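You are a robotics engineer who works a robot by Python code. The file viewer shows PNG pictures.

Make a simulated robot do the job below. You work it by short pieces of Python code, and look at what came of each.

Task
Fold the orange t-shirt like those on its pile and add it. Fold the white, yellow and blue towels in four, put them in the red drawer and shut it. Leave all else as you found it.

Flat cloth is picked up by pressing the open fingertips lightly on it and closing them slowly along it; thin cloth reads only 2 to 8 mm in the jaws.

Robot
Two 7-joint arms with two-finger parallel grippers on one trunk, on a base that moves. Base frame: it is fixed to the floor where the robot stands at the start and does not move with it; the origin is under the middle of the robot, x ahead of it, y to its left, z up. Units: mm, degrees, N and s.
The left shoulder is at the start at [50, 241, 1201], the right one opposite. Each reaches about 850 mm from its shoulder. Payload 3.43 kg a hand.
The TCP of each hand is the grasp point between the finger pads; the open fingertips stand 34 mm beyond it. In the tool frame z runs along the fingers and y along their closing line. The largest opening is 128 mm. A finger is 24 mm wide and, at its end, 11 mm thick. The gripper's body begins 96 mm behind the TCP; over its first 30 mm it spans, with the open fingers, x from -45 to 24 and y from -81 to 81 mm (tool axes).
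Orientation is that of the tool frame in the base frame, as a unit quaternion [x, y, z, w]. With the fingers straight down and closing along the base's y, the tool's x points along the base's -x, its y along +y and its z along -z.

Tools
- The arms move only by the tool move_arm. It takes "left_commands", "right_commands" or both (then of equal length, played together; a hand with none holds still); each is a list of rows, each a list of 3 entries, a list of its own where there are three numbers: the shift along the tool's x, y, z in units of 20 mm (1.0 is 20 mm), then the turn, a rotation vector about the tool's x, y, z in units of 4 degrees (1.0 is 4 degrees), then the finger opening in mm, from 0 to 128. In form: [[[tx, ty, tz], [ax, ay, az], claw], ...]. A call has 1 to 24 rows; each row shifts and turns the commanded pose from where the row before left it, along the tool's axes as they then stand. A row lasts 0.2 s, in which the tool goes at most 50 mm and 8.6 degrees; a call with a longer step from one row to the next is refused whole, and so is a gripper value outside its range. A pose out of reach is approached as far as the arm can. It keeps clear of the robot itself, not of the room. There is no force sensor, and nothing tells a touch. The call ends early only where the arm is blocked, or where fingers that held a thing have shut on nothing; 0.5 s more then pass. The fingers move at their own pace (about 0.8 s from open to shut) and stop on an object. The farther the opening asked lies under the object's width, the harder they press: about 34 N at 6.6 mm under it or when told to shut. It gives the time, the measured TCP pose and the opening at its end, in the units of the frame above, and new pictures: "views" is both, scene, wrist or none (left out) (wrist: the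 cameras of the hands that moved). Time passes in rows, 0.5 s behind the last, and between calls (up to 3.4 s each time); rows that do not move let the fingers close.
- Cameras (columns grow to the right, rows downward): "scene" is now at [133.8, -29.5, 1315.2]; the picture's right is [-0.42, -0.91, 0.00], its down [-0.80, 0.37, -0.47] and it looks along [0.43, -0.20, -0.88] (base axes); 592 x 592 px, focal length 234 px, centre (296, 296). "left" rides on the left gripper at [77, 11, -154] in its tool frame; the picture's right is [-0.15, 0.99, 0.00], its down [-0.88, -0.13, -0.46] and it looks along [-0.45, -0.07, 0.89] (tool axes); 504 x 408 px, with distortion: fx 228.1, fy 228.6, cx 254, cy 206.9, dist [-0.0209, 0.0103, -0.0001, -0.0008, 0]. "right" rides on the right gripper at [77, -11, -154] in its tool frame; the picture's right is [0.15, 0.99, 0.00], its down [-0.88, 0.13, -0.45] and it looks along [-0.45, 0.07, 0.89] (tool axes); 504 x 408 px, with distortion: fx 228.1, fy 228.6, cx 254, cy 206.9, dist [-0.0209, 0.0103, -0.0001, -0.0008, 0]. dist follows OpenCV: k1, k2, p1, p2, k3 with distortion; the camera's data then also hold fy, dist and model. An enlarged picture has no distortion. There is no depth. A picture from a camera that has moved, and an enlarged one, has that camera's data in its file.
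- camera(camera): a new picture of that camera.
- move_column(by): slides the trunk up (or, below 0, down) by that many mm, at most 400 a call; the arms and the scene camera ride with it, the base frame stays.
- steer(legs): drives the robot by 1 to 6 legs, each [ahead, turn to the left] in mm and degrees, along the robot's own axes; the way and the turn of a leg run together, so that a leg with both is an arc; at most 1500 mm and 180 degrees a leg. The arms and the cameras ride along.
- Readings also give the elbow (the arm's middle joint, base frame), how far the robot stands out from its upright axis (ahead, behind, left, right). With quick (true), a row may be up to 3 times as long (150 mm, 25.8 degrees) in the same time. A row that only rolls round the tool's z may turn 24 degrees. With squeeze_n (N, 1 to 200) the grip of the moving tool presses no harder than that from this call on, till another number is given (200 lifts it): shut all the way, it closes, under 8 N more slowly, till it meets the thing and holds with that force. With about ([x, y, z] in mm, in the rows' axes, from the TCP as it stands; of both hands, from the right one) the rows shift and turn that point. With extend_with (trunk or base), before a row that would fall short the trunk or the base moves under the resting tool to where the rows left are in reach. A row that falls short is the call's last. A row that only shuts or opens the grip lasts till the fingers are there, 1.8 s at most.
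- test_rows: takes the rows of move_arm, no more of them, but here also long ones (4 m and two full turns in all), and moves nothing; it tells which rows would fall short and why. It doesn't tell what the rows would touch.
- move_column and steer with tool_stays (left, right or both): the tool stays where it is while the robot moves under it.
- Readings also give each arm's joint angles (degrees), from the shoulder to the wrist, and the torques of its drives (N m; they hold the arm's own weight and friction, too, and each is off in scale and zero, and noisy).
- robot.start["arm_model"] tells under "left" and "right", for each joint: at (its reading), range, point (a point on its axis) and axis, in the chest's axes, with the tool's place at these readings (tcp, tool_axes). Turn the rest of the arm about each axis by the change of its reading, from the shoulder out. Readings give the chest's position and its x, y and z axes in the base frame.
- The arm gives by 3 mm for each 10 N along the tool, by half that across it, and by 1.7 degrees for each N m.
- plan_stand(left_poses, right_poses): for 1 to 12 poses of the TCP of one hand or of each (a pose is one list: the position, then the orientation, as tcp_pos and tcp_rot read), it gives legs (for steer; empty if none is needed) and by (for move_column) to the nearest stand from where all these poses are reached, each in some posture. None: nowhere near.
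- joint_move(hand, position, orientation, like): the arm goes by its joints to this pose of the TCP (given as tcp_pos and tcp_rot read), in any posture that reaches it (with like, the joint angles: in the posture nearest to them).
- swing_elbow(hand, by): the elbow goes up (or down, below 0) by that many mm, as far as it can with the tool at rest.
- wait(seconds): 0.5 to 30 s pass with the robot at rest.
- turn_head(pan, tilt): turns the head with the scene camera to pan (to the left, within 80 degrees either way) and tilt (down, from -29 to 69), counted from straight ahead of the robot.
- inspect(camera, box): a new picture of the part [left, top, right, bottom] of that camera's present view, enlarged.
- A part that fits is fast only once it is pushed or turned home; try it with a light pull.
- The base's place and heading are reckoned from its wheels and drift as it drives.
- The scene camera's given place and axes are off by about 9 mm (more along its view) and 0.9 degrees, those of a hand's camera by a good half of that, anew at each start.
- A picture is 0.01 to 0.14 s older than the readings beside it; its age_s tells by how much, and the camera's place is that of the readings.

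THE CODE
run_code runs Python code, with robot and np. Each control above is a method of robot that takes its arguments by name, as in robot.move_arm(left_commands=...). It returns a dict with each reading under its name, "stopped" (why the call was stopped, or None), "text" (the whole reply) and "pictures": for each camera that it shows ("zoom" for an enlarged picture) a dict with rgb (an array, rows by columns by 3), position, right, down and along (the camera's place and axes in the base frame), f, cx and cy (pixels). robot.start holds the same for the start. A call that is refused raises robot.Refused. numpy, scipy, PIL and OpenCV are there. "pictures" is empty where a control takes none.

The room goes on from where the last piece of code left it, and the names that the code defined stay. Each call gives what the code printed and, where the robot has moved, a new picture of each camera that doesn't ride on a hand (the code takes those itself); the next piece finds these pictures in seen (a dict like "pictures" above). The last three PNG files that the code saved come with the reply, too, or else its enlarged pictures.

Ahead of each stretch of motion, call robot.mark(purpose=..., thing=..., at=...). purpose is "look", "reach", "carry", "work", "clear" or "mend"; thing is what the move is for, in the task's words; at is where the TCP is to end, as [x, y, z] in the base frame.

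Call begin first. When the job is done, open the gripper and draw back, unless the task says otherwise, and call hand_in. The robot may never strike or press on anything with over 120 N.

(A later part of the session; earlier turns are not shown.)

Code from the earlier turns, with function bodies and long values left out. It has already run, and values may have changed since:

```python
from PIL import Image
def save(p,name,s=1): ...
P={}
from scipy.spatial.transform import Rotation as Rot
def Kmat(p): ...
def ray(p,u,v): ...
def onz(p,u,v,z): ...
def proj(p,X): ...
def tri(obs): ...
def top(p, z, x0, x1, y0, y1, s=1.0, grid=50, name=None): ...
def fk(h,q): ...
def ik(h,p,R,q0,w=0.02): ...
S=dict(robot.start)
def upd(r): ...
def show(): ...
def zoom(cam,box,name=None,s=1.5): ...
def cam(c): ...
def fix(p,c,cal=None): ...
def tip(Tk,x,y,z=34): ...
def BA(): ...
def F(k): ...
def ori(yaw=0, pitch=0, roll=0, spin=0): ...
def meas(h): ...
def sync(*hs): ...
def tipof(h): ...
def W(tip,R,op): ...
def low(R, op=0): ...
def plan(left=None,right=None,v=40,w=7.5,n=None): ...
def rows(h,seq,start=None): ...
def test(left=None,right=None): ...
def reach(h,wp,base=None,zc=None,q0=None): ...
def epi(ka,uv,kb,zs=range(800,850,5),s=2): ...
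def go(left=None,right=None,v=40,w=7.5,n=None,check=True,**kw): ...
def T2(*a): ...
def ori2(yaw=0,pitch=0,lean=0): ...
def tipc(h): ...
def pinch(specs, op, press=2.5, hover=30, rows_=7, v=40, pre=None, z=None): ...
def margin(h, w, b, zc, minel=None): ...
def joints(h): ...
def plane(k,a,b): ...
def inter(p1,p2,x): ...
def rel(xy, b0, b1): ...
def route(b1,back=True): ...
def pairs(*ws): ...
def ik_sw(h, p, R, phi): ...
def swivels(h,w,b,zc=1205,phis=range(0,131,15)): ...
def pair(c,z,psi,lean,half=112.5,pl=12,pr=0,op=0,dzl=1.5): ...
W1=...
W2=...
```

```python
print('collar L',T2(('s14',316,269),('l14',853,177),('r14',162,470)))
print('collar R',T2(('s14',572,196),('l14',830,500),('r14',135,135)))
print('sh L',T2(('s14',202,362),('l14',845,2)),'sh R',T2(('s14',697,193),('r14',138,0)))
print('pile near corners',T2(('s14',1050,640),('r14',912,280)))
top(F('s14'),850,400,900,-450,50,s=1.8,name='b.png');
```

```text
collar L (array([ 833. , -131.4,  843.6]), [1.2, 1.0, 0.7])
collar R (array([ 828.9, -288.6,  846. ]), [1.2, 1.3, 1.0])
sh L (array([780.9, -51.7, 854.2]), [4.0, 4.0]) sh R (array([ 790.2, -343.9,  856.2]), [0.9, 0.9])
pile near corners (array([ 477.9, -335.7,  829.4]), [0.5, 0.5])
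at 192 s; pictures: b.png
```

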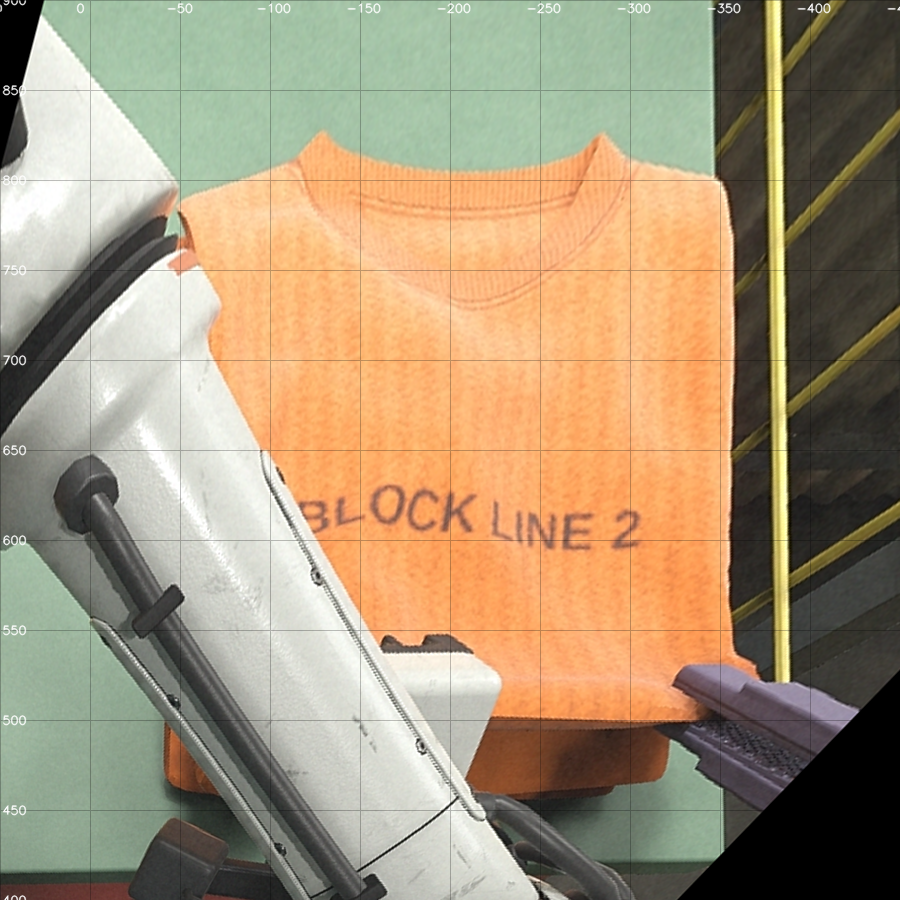

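```python
w1=pair((476,-191),853,90.5,-44,114,pl=0,dzl=0)
w2=pair((476,-191),853,90.5,-44,114,pl=0,op=22,dzl=0)
w3=pair((440,-191),872,90.5,-42,114,pl=0,op=26,dzl=0)
w4=pair((445,-180),925,90.5,-35,114,pl=0,op=30,dzl=0)
test(*pairs(w1,w2,w3,w4))
go(*pairs(w1),v=10)
robot.mark(purpose='clear',thing='orange t-shirt',at=[425,-180,950])
go(*pairs(w2,w3,w4),n=[2,1,1],v=[20,14,30])
P['s15']=zoom('scene',[230,200,430,400],'a.png',2)
Image.fromarray(np.hstack([cam('left')['rgb'],cam('right')['rgb']])).resize((1512,612),Image.LANCZOS).save('c.png')
```

```text
left hand would fall short: row 3 (row 3: the arm would meet the robot's body; short by 28.0 mm and 1.0 degrees; another posture of the arm reaches the last pose; with extend_with the robot looks for a place from which the rows are in reach)
left tip [476.5 -77.2 852.9] err [ 1.3 -0.3 -0.3] ang 0.5 open 7.9 elb [484.0, 132.0, 1129.0] q [76.5, -16.8, -110.0, 91.1, 46.4, -108.0, 46.8]
right tip [ 478.  -303.9  854.1] err [0.9 1.  0.9] ang 0.4 open 7.9 elb [6.0, -264.0, 955.0] q [-1.3, 36.8, -1.1, 118.8, 44.7, -66.8, -96.3]
NOT MOVED (7 rows): left hand would fall short: row 4, 5 (row 4: the arm would meet the robot's body; short by 6.0 mm and 0.0 degrees; another posture of the arm reaches the last pose; with extend_with the robot looks for a place from which the rows are in reach)
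Traceback (most recent call last):
  File "code71", line 9, in <module>
    go(*pairs(w2,w3,w4),n=[2,1,1],v=[20,14,30])
    ~~^^^^^^^^^^^^^^^^^^^^^^^^^^^^^^^^^^^^^^^^^
  File "code28", line 8, in go
    if 'every row is in reach' not in t: print('NOT MOVED (%d rows):'%len(idx),t); raise RuntimeError('unreachable')
                                                                                   ^^^^^^^^^^^^^^^^^^^^^^^^^^^^^^^^^
RuntimeError: unreachable
at 194 s; pictures: scene
```

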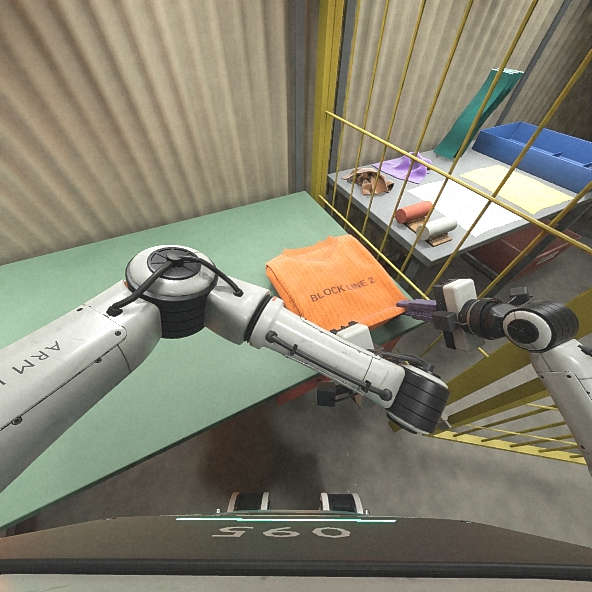

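```python
w3=pair((442,-188),870,90.5,-33,114,pl=0,op=26,dzl=0)
w4=pair((452,-165),925,90.5,-25,114,pl=0,op=30,dzl=0)
go(*pairs(w2,w3,w4),n=[2,1,1],v=[20,14,30])
P['s15']=zoom('scene',[230,200,430,400],'a.png',2)
Image.fromarray(np.hstack([cam('left')['rgb'],cam('right')['rgb']])).resize((1512,612),Image.LANCZOS).save('c.png')
```

```text
left tip [451.8 -51.5 924.3] err [ 0.8 -0.5 -0.7] ang 0.2 open 29.9 elb [530.0, 174.0, 1211.0] q [91.7, -5.5, -97.7, 104.2, 71.8, -99.7, 44.6]
right tip [ 453.8 -278.1  925.2] err [0.8 0.7 0.2] ang 0.3 open 29.9 elb [96.0, -320.0, 997.0] q [25.2, 40.7, -13.1, 122.0, 52.0, -102.4, -79.4]
at 197 s; pictures: scene, a.png, c.png
```

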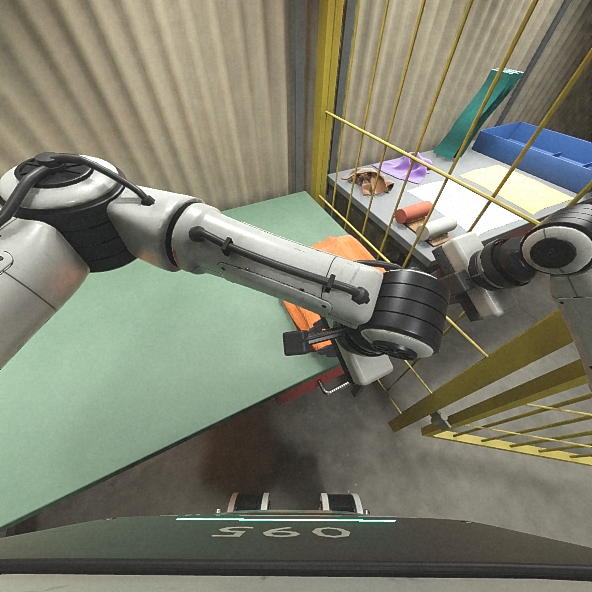

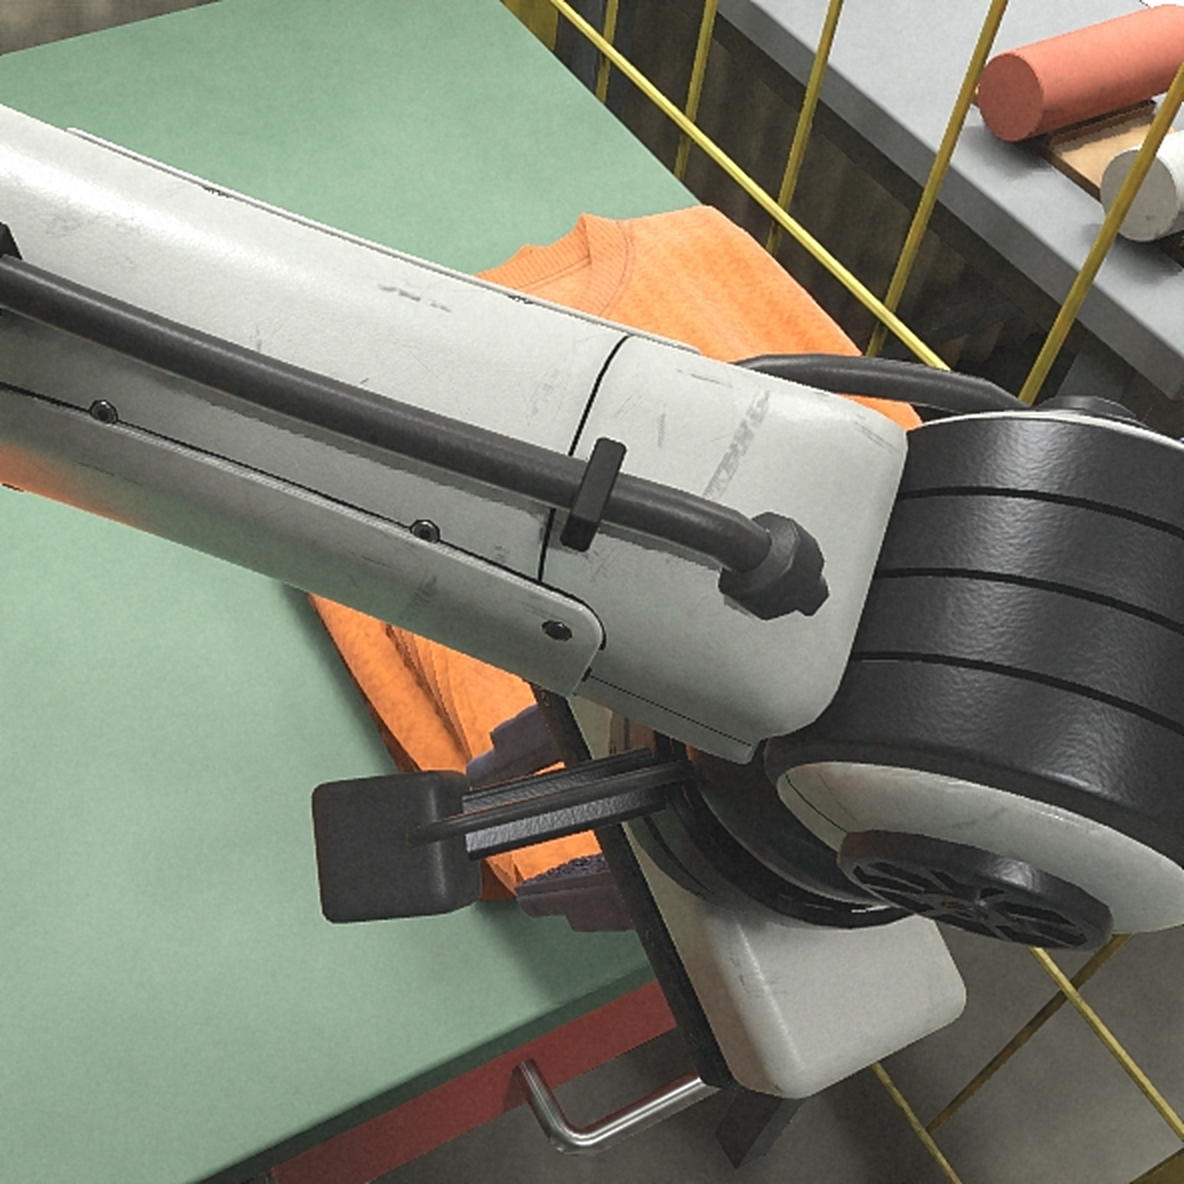

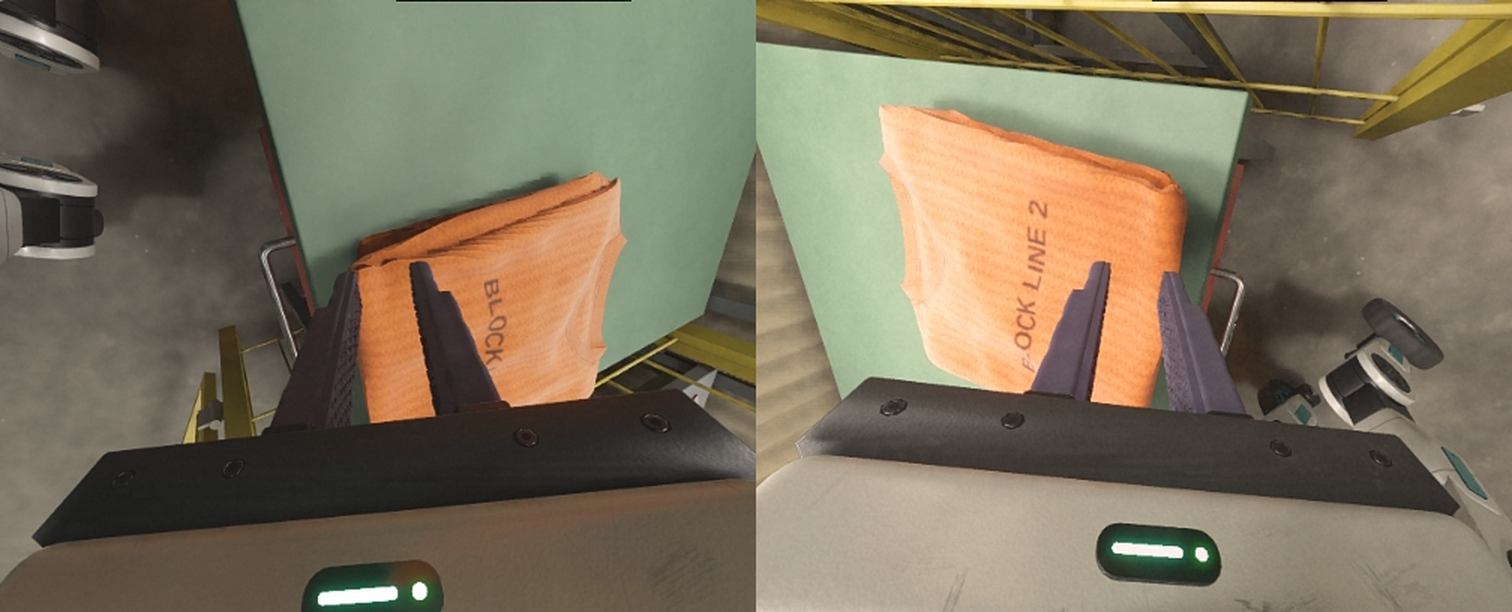

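```python
def relp(x,y,z):
    b=S['robot x, y, heading'];v=Rot.from_euler('z',b[2],degrees=True).apply([x,y,0]);return [b[0]+v[0],b[1]+v[1],z]
hd=S['robot x, y, heading'][2]
go([W(relp(440,60,960),ori2(-60,0,10),40),W(relp(480,230,970),ori2(hd,15,0),50)],[W(relp(470,-215,960),ori2(40,8,-12),40),W(relp(470,-160,965),ori2(hd,20,0),40)],w=8.3)
P['s15']=zoom('scene',[230,200,430,400],'a.png',2);top(F('s15'),850,400,900,-450,50,s=1.8,name='b.png');
```

```text
left tip [659.9 161.  969.8] err [-0.3  0.1 -0.2] ang 0.3 open 50.4 elb [550.0, 487.0, 1199.0] q [87.8, 55.0, -82.4, 115.5, 78.1, -88.1, 60.0]
right tip [ 489.  -188.5  965.4] err [0.7 0.5 0.4] ang 0.6 open 40.0 elb [207.0, -357.0, 1122.0] q [68.6, 39.9, -62.7, 120.4, 62.1, -102.7, 69.7]
at 200 s; pictures: scene, a.png, b.png
```

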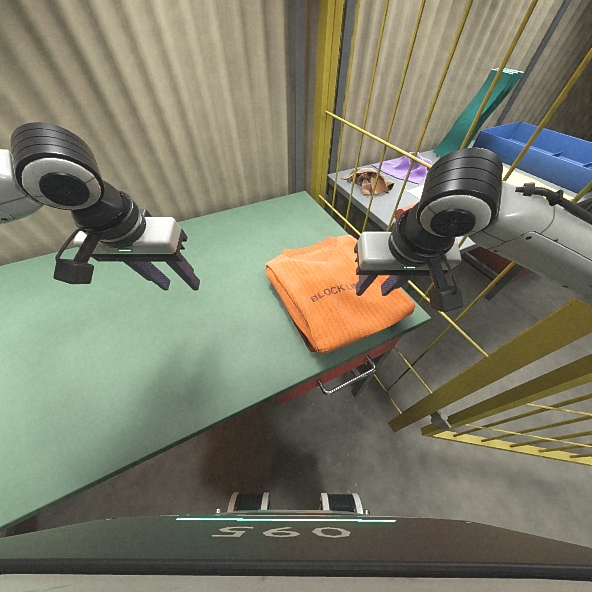

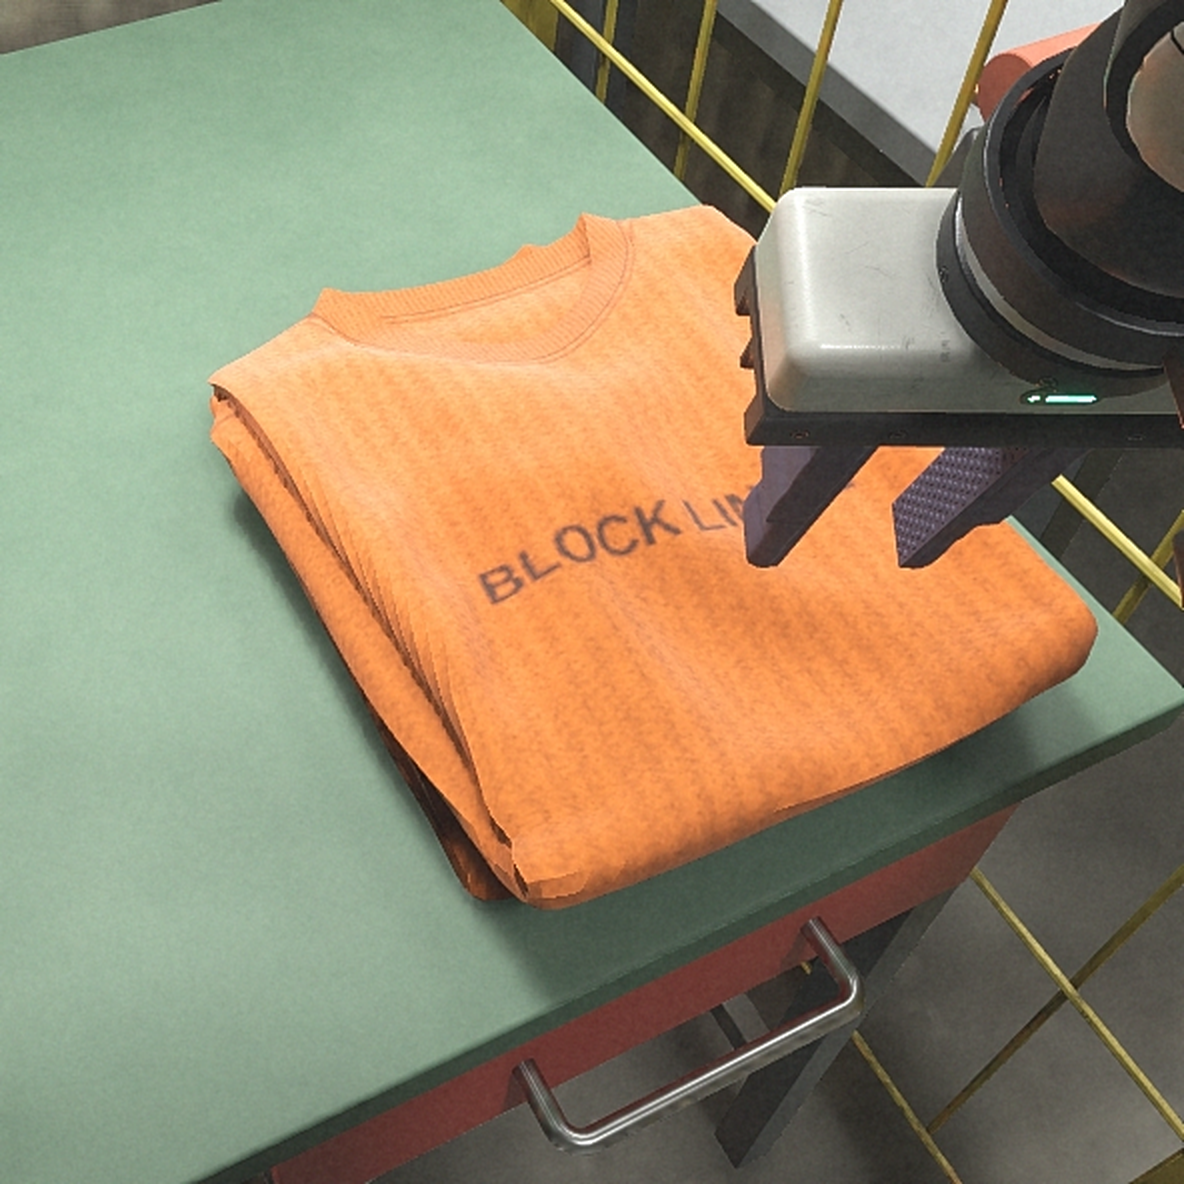

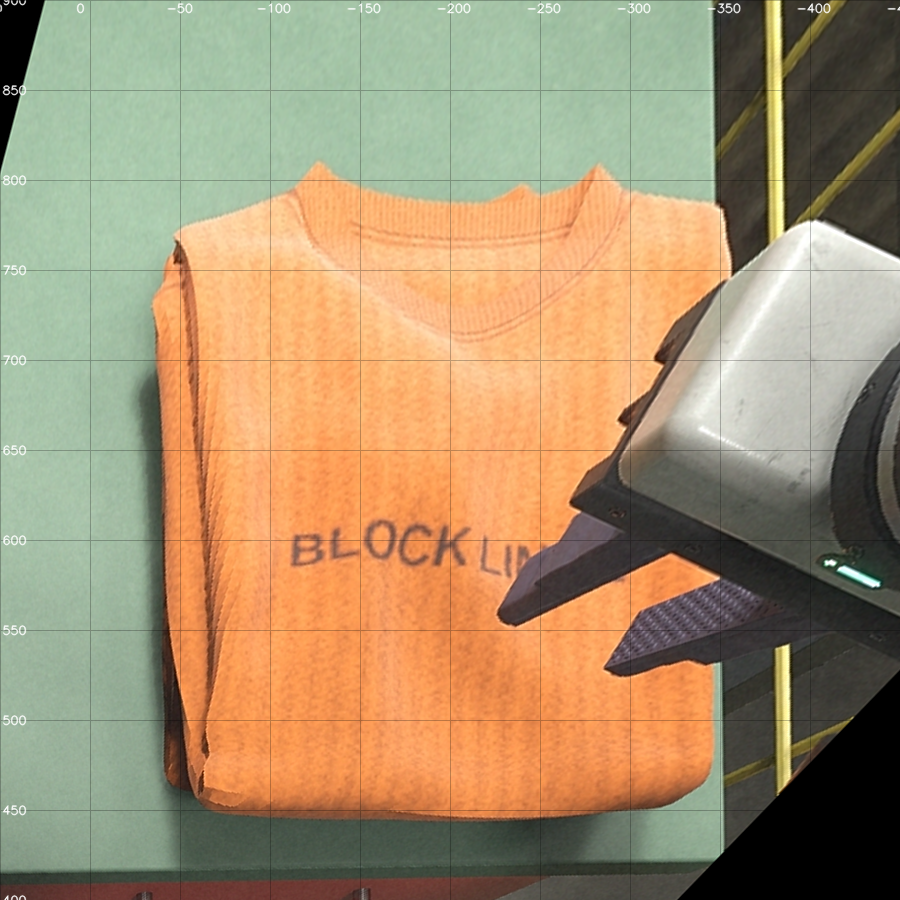

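```python
robot.mark(purpose='reach',thing='red drawer',at=[395,-147,702])
b=S['robot x, y, heading'];p=np.array(b[:2])-80*np.array([np.cos(np.radians(b[2])),np.sin(np.radians(b[2]))])
d=np.array([165,455])-p;a=np.degrees(np.arctan2(d[1],d[0]))
r=upd(robot.steer(legs=[[-80,0],[0,float(a-b[2])],[float(np.linalg.norm(d)),0],[0,float(-a)]]));sync();show()
P['s16']=r['pictures']['scene'];save(P['s16'],'a.png',2);top(F('s16'),800,350,1200,-400,1150,s=0.9,name='b.png');
```

```text
t 209.6 base [171.4, 440.9, -1.8] chest [172.9, 443.1, 1204.3] out [490.0, 280.0, 550.0, 500.0]
left [651.6, 661.4, 1002.5] [0.016, 0.991, -0.001, 0.133] 50.4 q [87.7, 54.8, -82.3, 115.3, 78.0, -88.3, 59.9] elb [433.0, 918.0, 1199.0]
right [626.6, 272.9, 997.2] [0.016, 0.985, 0.001, 0.174] 40.0 q [68.5, 40.0, -62.5, 120.2, 62.4, -102.8, 69.4] elb [444.0, 8.0, 1122.0]
at 210 s; pictures: scene, a.png, b.png
```

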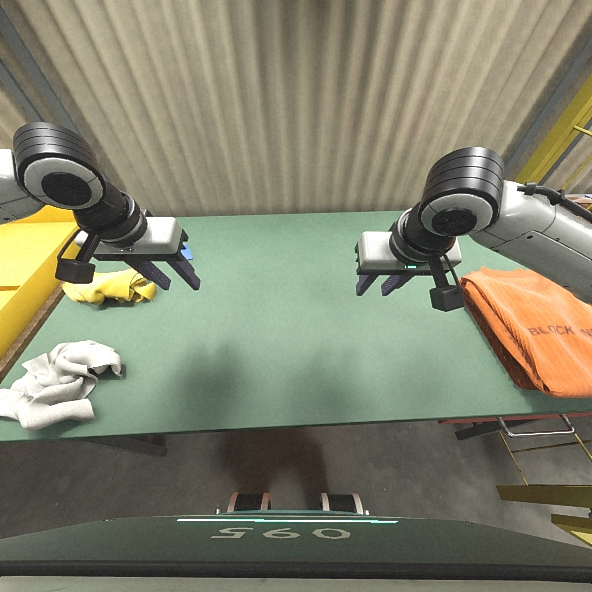

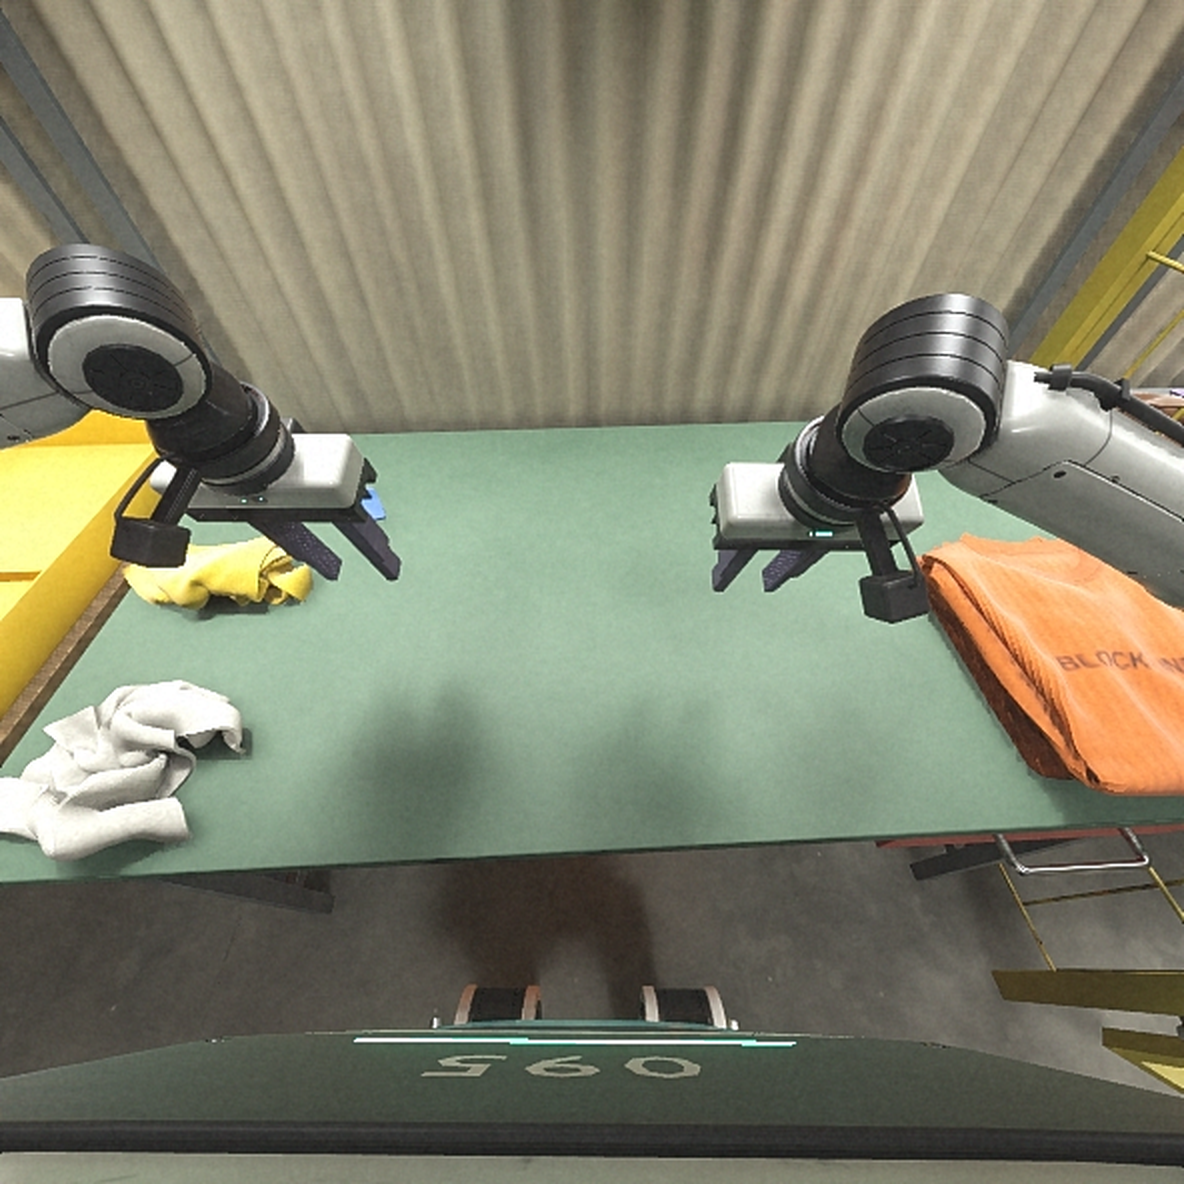

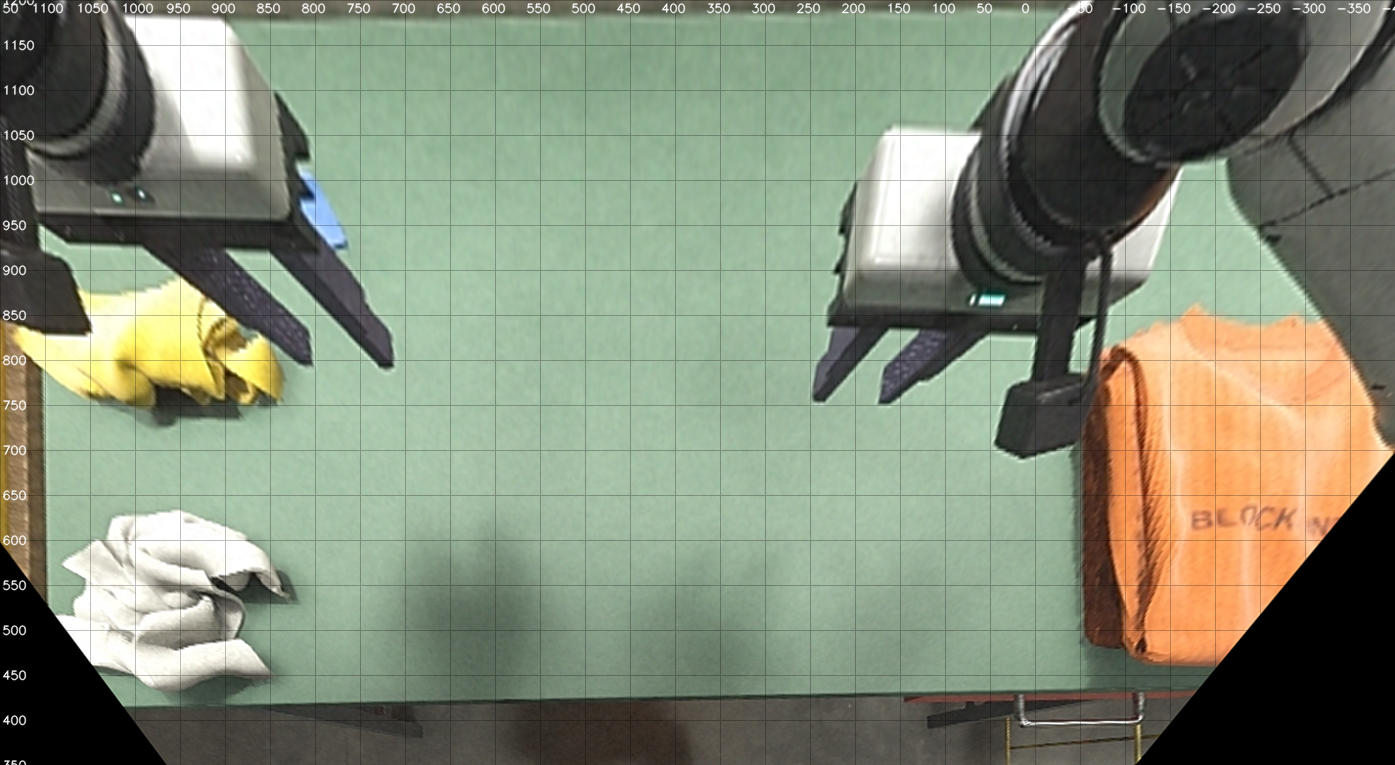

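```python
print(onz(F('s16'),511,434,691),onz(F('s16'),573,430,691))
RD=ori2(-90,0,45)
Rr=[W([470,90,950],ori2(-35,12,15),40),W([360,-80,860],ori2(-75,3,38),40),W([360,-135,740],RD,40)]
test(None,Rr+[W([416,-135,680],RD,40),W([120,-135,680],RD,40)])
go(None,Rr,v=45,w=8.3)
P['r17']=cam('right');save(P['r17'],'a.png',2)
P['s17']=zoom('scene',[432,340,592,500],'b.png',2)
```

```text
[411.1 -75.7 691. ] [ 415.  -228.2  691. ]
right hand would fall short: row 1, 2, 4, 5 (row 1: joint 4 at its end (1 is at the shoulder); short by 53.0 mm and 8.0 degrees; another posture of the arm reaches the last pose; with extend_with the robot looks for a place from which the rows are in reach)
NOT MOVED (15 rows): right hand would fall short: row 5, 6 (row 5: joint 4 at its end (1 is at the shoulder); short by 11.0 mm and 2.0 degrees; another posture of the arm reaches the last pose; with extend_with the robot looks for a place from which the rows are in reach)
Traceback (most recent call last):
  File "code75", line 6, in <module>
    go(None,Rr,v=45,w=8.3)
    ~~^^^^^^^^^^^^^^^^^^^^
  File "code28", line 8, in go
    if 'every row is in reach' not in t: print('NOT MOVED (%d rows):'%len(idx),t); raise RuntimeError('unreachable')
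                                                                                   ^^^^^^^^^^^^^^^^^^^^^^^^^^^^^^^^^
RuntimeError: unreachable
at 210 s; pictures: scene
```

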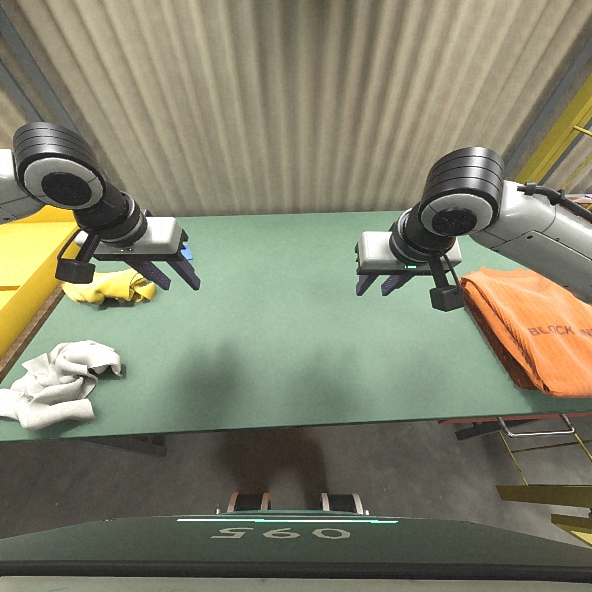

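```python
Rr=[W([530,30,960],ori2(-35,8,8),40),W([390,-110,900],ori2(-70,4,25),40),W([362,-135,740],RD,40)]
test(None,Rr+[W([420,-135,680],RD,40),W([270,-135,680],RD,40),W([120,-135,680],RD,40)])
go(None,Rr,v=45,w=8.3)
P['r17']=cam('right');save(P['r17'],'a.png',2)
P['s17']=zoom('scene',[432,340,592,500],'b.png',2)
```

```text
right hand would fall short: row 4, 5, 6 (row 4: joint 2, 3 at its end (1 is at the shoulder); short by 7.0 mm and 0.0 degrees; another posture of the arm reaches the last pose; with extend_with the robot looks for a place from which the rows are in reach)
right tip [ 361.7 -135.6  740.8] err [-0.3 -0.6  0.9] ang 0.3 open 40.0 elb [-15.0, 13.0, 1115.0] q [107.9, 143.4, -140.9, 96.7, 126.6, -27.3, 7.3]
at 214 s; pictures: scene, a.png, b.png
```

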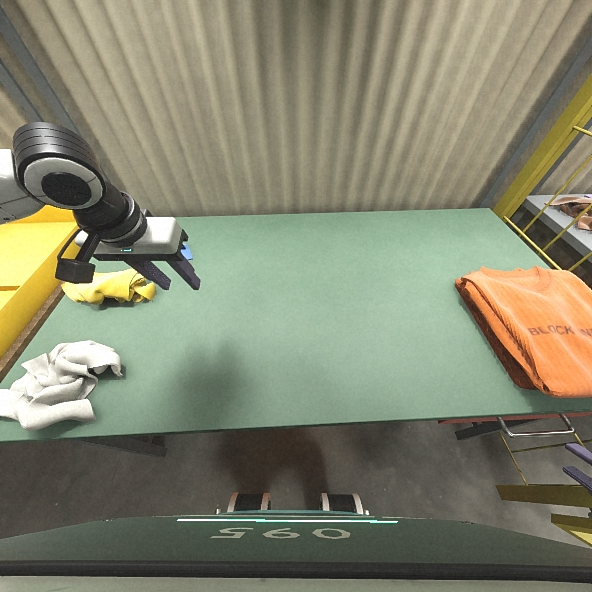

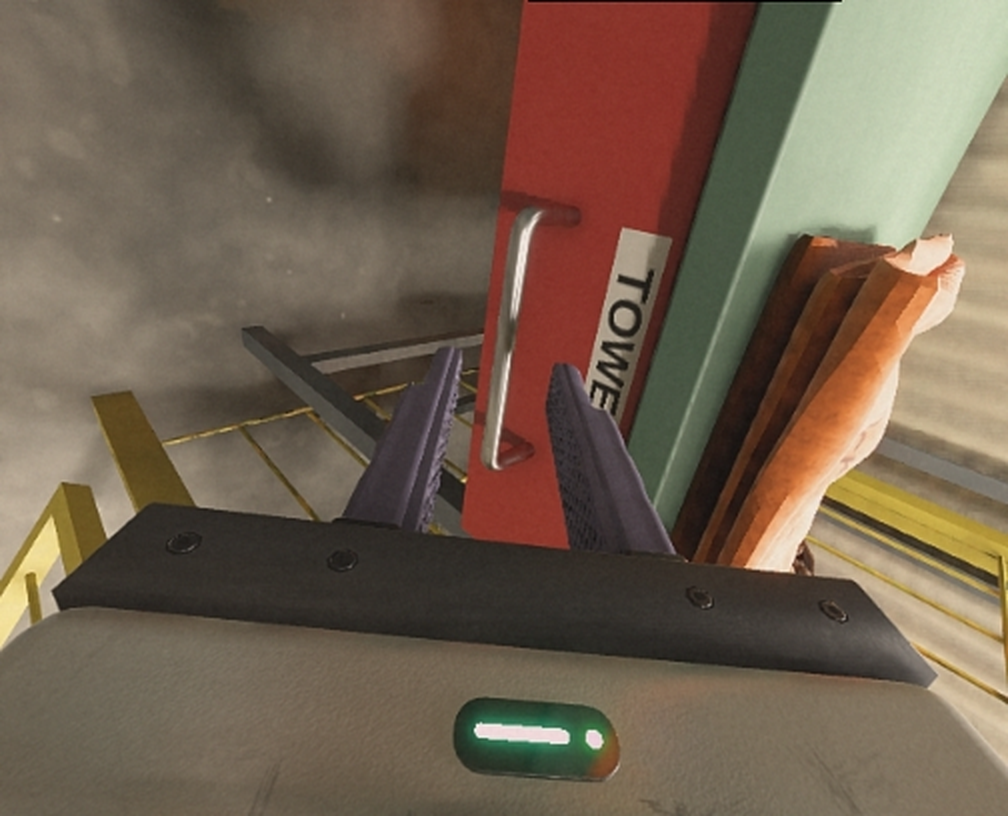

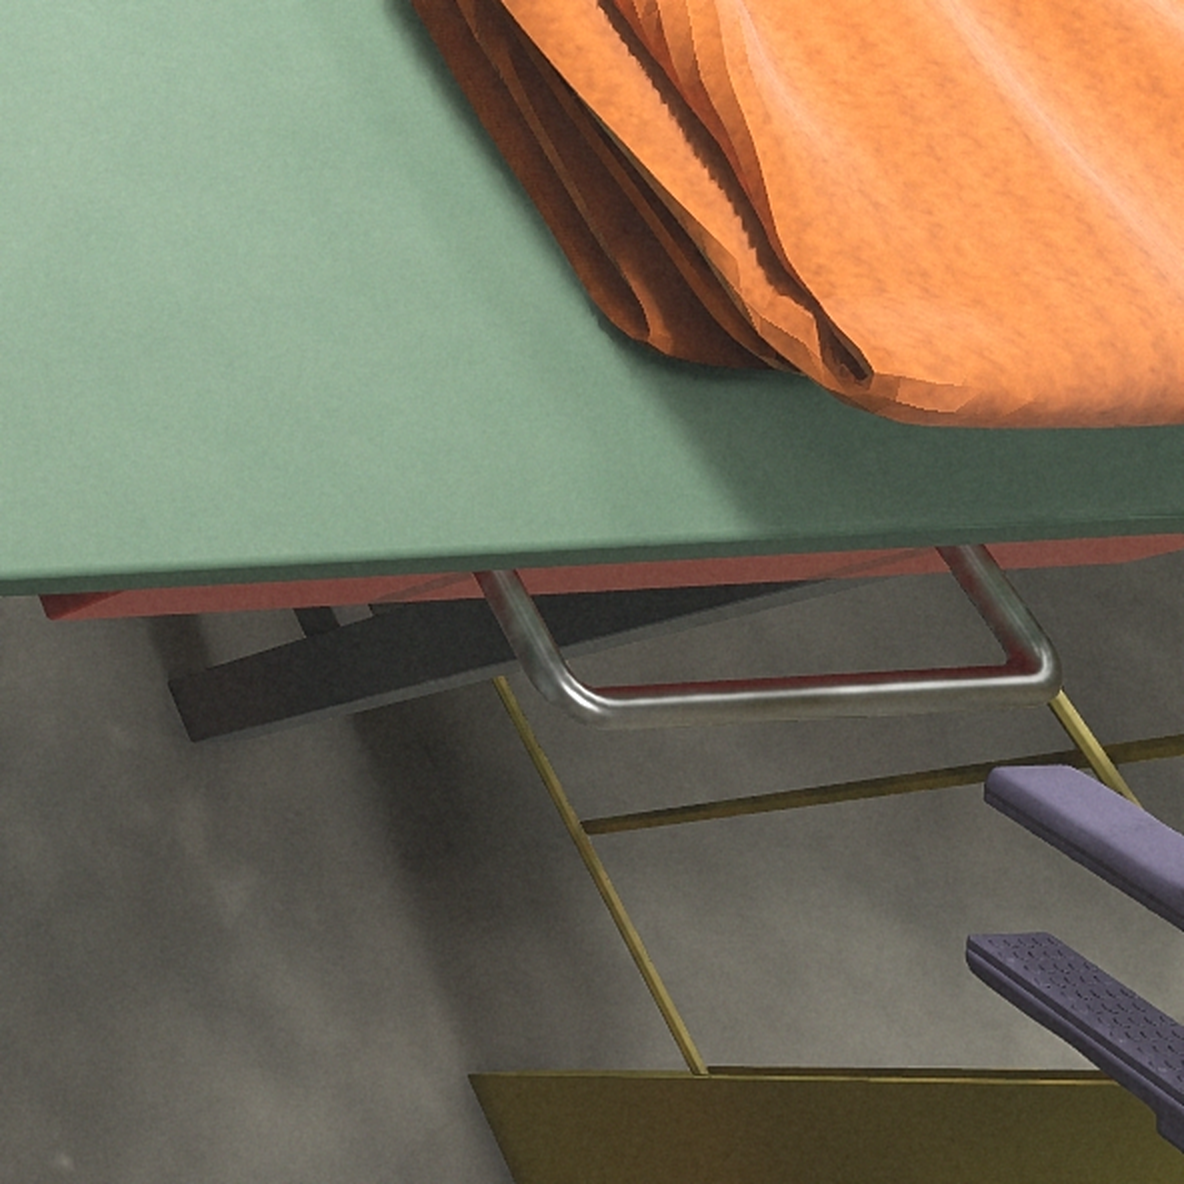

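```python
HL=T2(('s17',588,705),('r17',527,218));HR=T2(('s17',1045,680),('r17',490,460));print(HL,HR)
print('post on front',T2(('s17',492,572),('r17',578,215)))
b=S['robot x, y, heading']
for x in(420,270,130):
    print(x);swivels('right',W([x,-135,680],RD,40),b,phis=(-120,-90,-60,-30,0,30,60,120,150,180))
```

```text
(array([408.8, -72.4, 694.3]), [0.1, 0.1]) (array([ 411.9, -224.4,  692.4]), [0.3, 0.3])
post on front (array([448.7, -66.4, 694.3]), [2.5, 2.5])
420
   -120 [ 66  46 158  86 -50 -83 -73] margin -10 (j3) elb [ 393.  -34. 1102.]
   -90 [ 54  28 143  86 -29 -97 -57] margin 4 (j3) elb [ 416.   36. 1033.]
   -60 [  38   14  126   86   -4 -102  -37] margin 12 (j6) elb [386. 103. 965.]
   -30 [ 20   5 107  86  22 -99 -16] margin 16 (j6) elb [313. 150. 915.]
   0 [  0   3  86  86  45 -87   1] margin 25 (j2) elb [215. 164. 896.]
   30 [-19   8  65  86  64 -70  13] margin 30 (j2) elb [119. 141. 915.]
   60 [-36  19  47  86  83 -51  20] margin 29 (j1) elb [ 51.  88. 965.]
   120 [-61  53  16  86 166 -15 -23] margin -2 (j5) elb [  57.  -49. 1102.]
   150 [ 113  107 -181   86 -117  -25  -81] margin -33 (j3) elb [ 130.  -96. 1152.]
   180 [  59   85 -149   86  -88  -45  -89] margin -1 (j3) elb [ 228. -110. 1171.]
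270
   -120 [ 40  68 186  81 -69 -86 -85] margin -38 (j3) elb [ 268.  -89. 1100.]
   -90 [  38   49  165   81  -46 -102  -74] margin -17 (j3) elb [ 314.  -41. 1034.]
   -60 [  28   31  148   81  -18 -113  -57] margin 0 (j3) elb [314.  26. 967.]
   -30 [  14   17  130   81   14 -113  -35] margin 1 (j6) elb [269.  93. 918.]
   0 [  -3    7  110   81   42 -104  -17] margin 10 (j6) elb [191. 142. 900.]
   30 [-21   4  89  81  67 -88  -6] margin 26 (j2) elb [101. 161. 918.]
   60 [-40   8  67  81  88 -69  -2] margin 25 (j1) elb [ 22. 144. 967.]
   120 [-70  33  30  81 151 -35 -25] margin -3 (j1) elb [ -25.   29. 1100.]
   150 [ -79   51   13   81 -157  -34  -60] margin -13 (j1) elb [  20.  -38. 1149.]
   180 [  99  110 -189   81 -117  -47  -82] margin -41 (j3) elb [  98.  -88. 1167.]
130
   -120 [-27  68 252  61 -85 -88 -83] margin -105 (j3) elb [ 139.  -80. 1089.]
   -90 [  -3   58  204   61  -59 -102  -78] margin -57 (j3) elb [ 180.  -59. 1035.]
   -60 [   1   43  175   61  -29 -113  -67] margin -28 (j3) elb [192. -15. 980.]
   -30 [  -4   29  152   61    3 -117  -50] margin -4 (j3) elb [173.  41. 940.]
   0 [ -14   18  130   61   36 -111  -35] margin 3 (j6) elb [127.  93. 926.]
   30 [ -28   10  107   61   64 -100  -24] margin 15 (j6) elb [ 67. 128. 940.]
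   60 [-43   9  83  61  90 -85 -21] margin 23 (j1) elb [  9. 136. 980.]
   120 [-69  23  38  61 148 -58 -36] margin -2 (j1) elb [ -45.   71. 1089.]
   150 [ -76   37   16   61 -176  -55  -54] margin -12 (j5) elb [ -26.   16. 1129.]
   180 [ -77   52  -10   61 -141  -60  -71] margin -11 (j1) elb [  20.  -37. 1143.]
at 214 s; pictures: none, as the robot has not moved
```

```python
def world(h,q):
    b=np.array(S['chest position']);Rb=np.array(S['chest axes']).T
    p,R,pts=fk(h,q);return Rb@p+b,Rb@R,[Rb@x+b for x in pts]
def qsw(h,w,phi):
    b=np.array(S['chest position']);Rb=np.array(S['chest axes']).T
    return ik_sw(h,Rb.T@(w[0]-b),Rb.T@w[1].as_matrix(),phi)[0]
q0=np.array(S['right_joint angles'])
q1=qsw('right',W([300,-135,780],RD,40),55);print(q1)
for f in np.linspace(0,1,9):
    p,R,pts=world('right',q0+(q1-q0)*f);print(p,pts[5],pts[3])
for w in(W([250,-130,900],ori2(-90,0,15),40),W([200,-150,930],ori2(-90,0,0),40),W([260,-200,860],ori2(-90,20,25),40)):
    test(None,[w])
```

```text
[-43.2   7.3  73.7 100.   85.7 -75.7  17. ]
[ 336.9 -135.4  764.2] [ 170.9 -135.7  932. ] [ -15.3   13.  1115.3]
[ 414.7 -215.1  892.5] [ 262.3 -209.6 1072.6] [  38.2  -54.1 1199.1]
[ 545.9 -163.9  963.3] [ 401.8 -185.  1148.9] [ 127.6  -95.5 1233.8]
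[645.6 -37.6 979.2] [ 512.3 -107.8 1160.8] [ 215.6 -109.6 1209.3]
[687.6  80.6 982.3] [ 563.4  -41.9 1141.2] [ 268.   -98.  1138.1]
[691.2 122.1 981. ] [ 559.2  -31.6 1102.2] [ 265.1  -63.5 1049. ]
[655.1  66.9 943. ] [ 492.7  -75.9 1037.5] [206.3  -8.9 975.5]
[529.6 -44.9 859.9] [ 339.1 -130.3  970. ] [110.   62.9 946.8]
[ 276.  -134.9  804. ] [ 109.2 -134.9  970.9] [  9.2 148.5 978. ]
every row is in reach
every row is in reach
every row is in reach
at 214 s; pictures: scene
```

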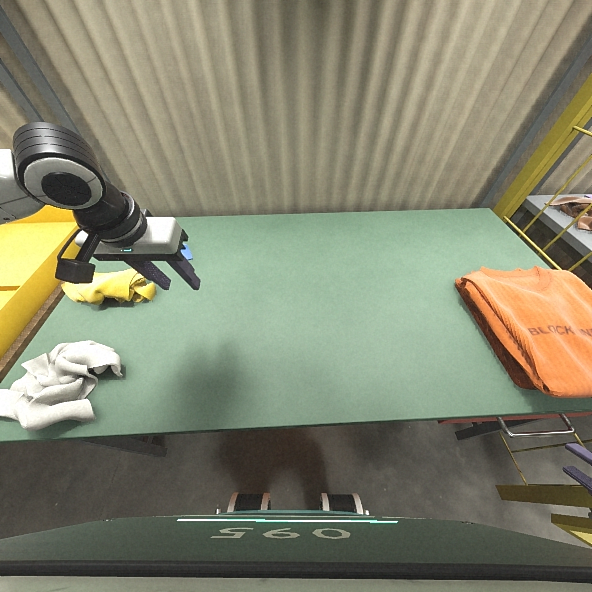

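```python
robot.mark(purpose='reach',thing='white towel',at=[600,380,1000])
go(None,[W([390,-110,900],ori2(-70,4,25),40),W([530,30,960],ori2(-35,8,8),40),W([620,330,965],ori2(10,22,0),40)],v=45,w=8.3)
r=upd(robot.turn_head(pan=38,tilt=52))
P['s18']=r['pictures']['scene'];save(P['s18'],'a.png',2)
uv=proj(F('s18'),[540,950,830])[0];print(uv)
P['zw']=zoom('scene',[uv[0]-70,uv[1]-70,uv[0]+70,uv[1]+70],'b.png',2)
P['l18']=cam('left');save(P['l18'],'c.png',2)
```

```text
right tip [619.4 330.  966.2] err [-0.7  0.   1.2] ang 0.2 open 40.0 elb [463.0, 37.0, 1111.0] q [68.0, 33.5, -63.8, 123.4, 60.0, -103.1, 65.8]
[214.8 282.8]
at 219 s; pictures: scene, a.png, b.png, c.png
```

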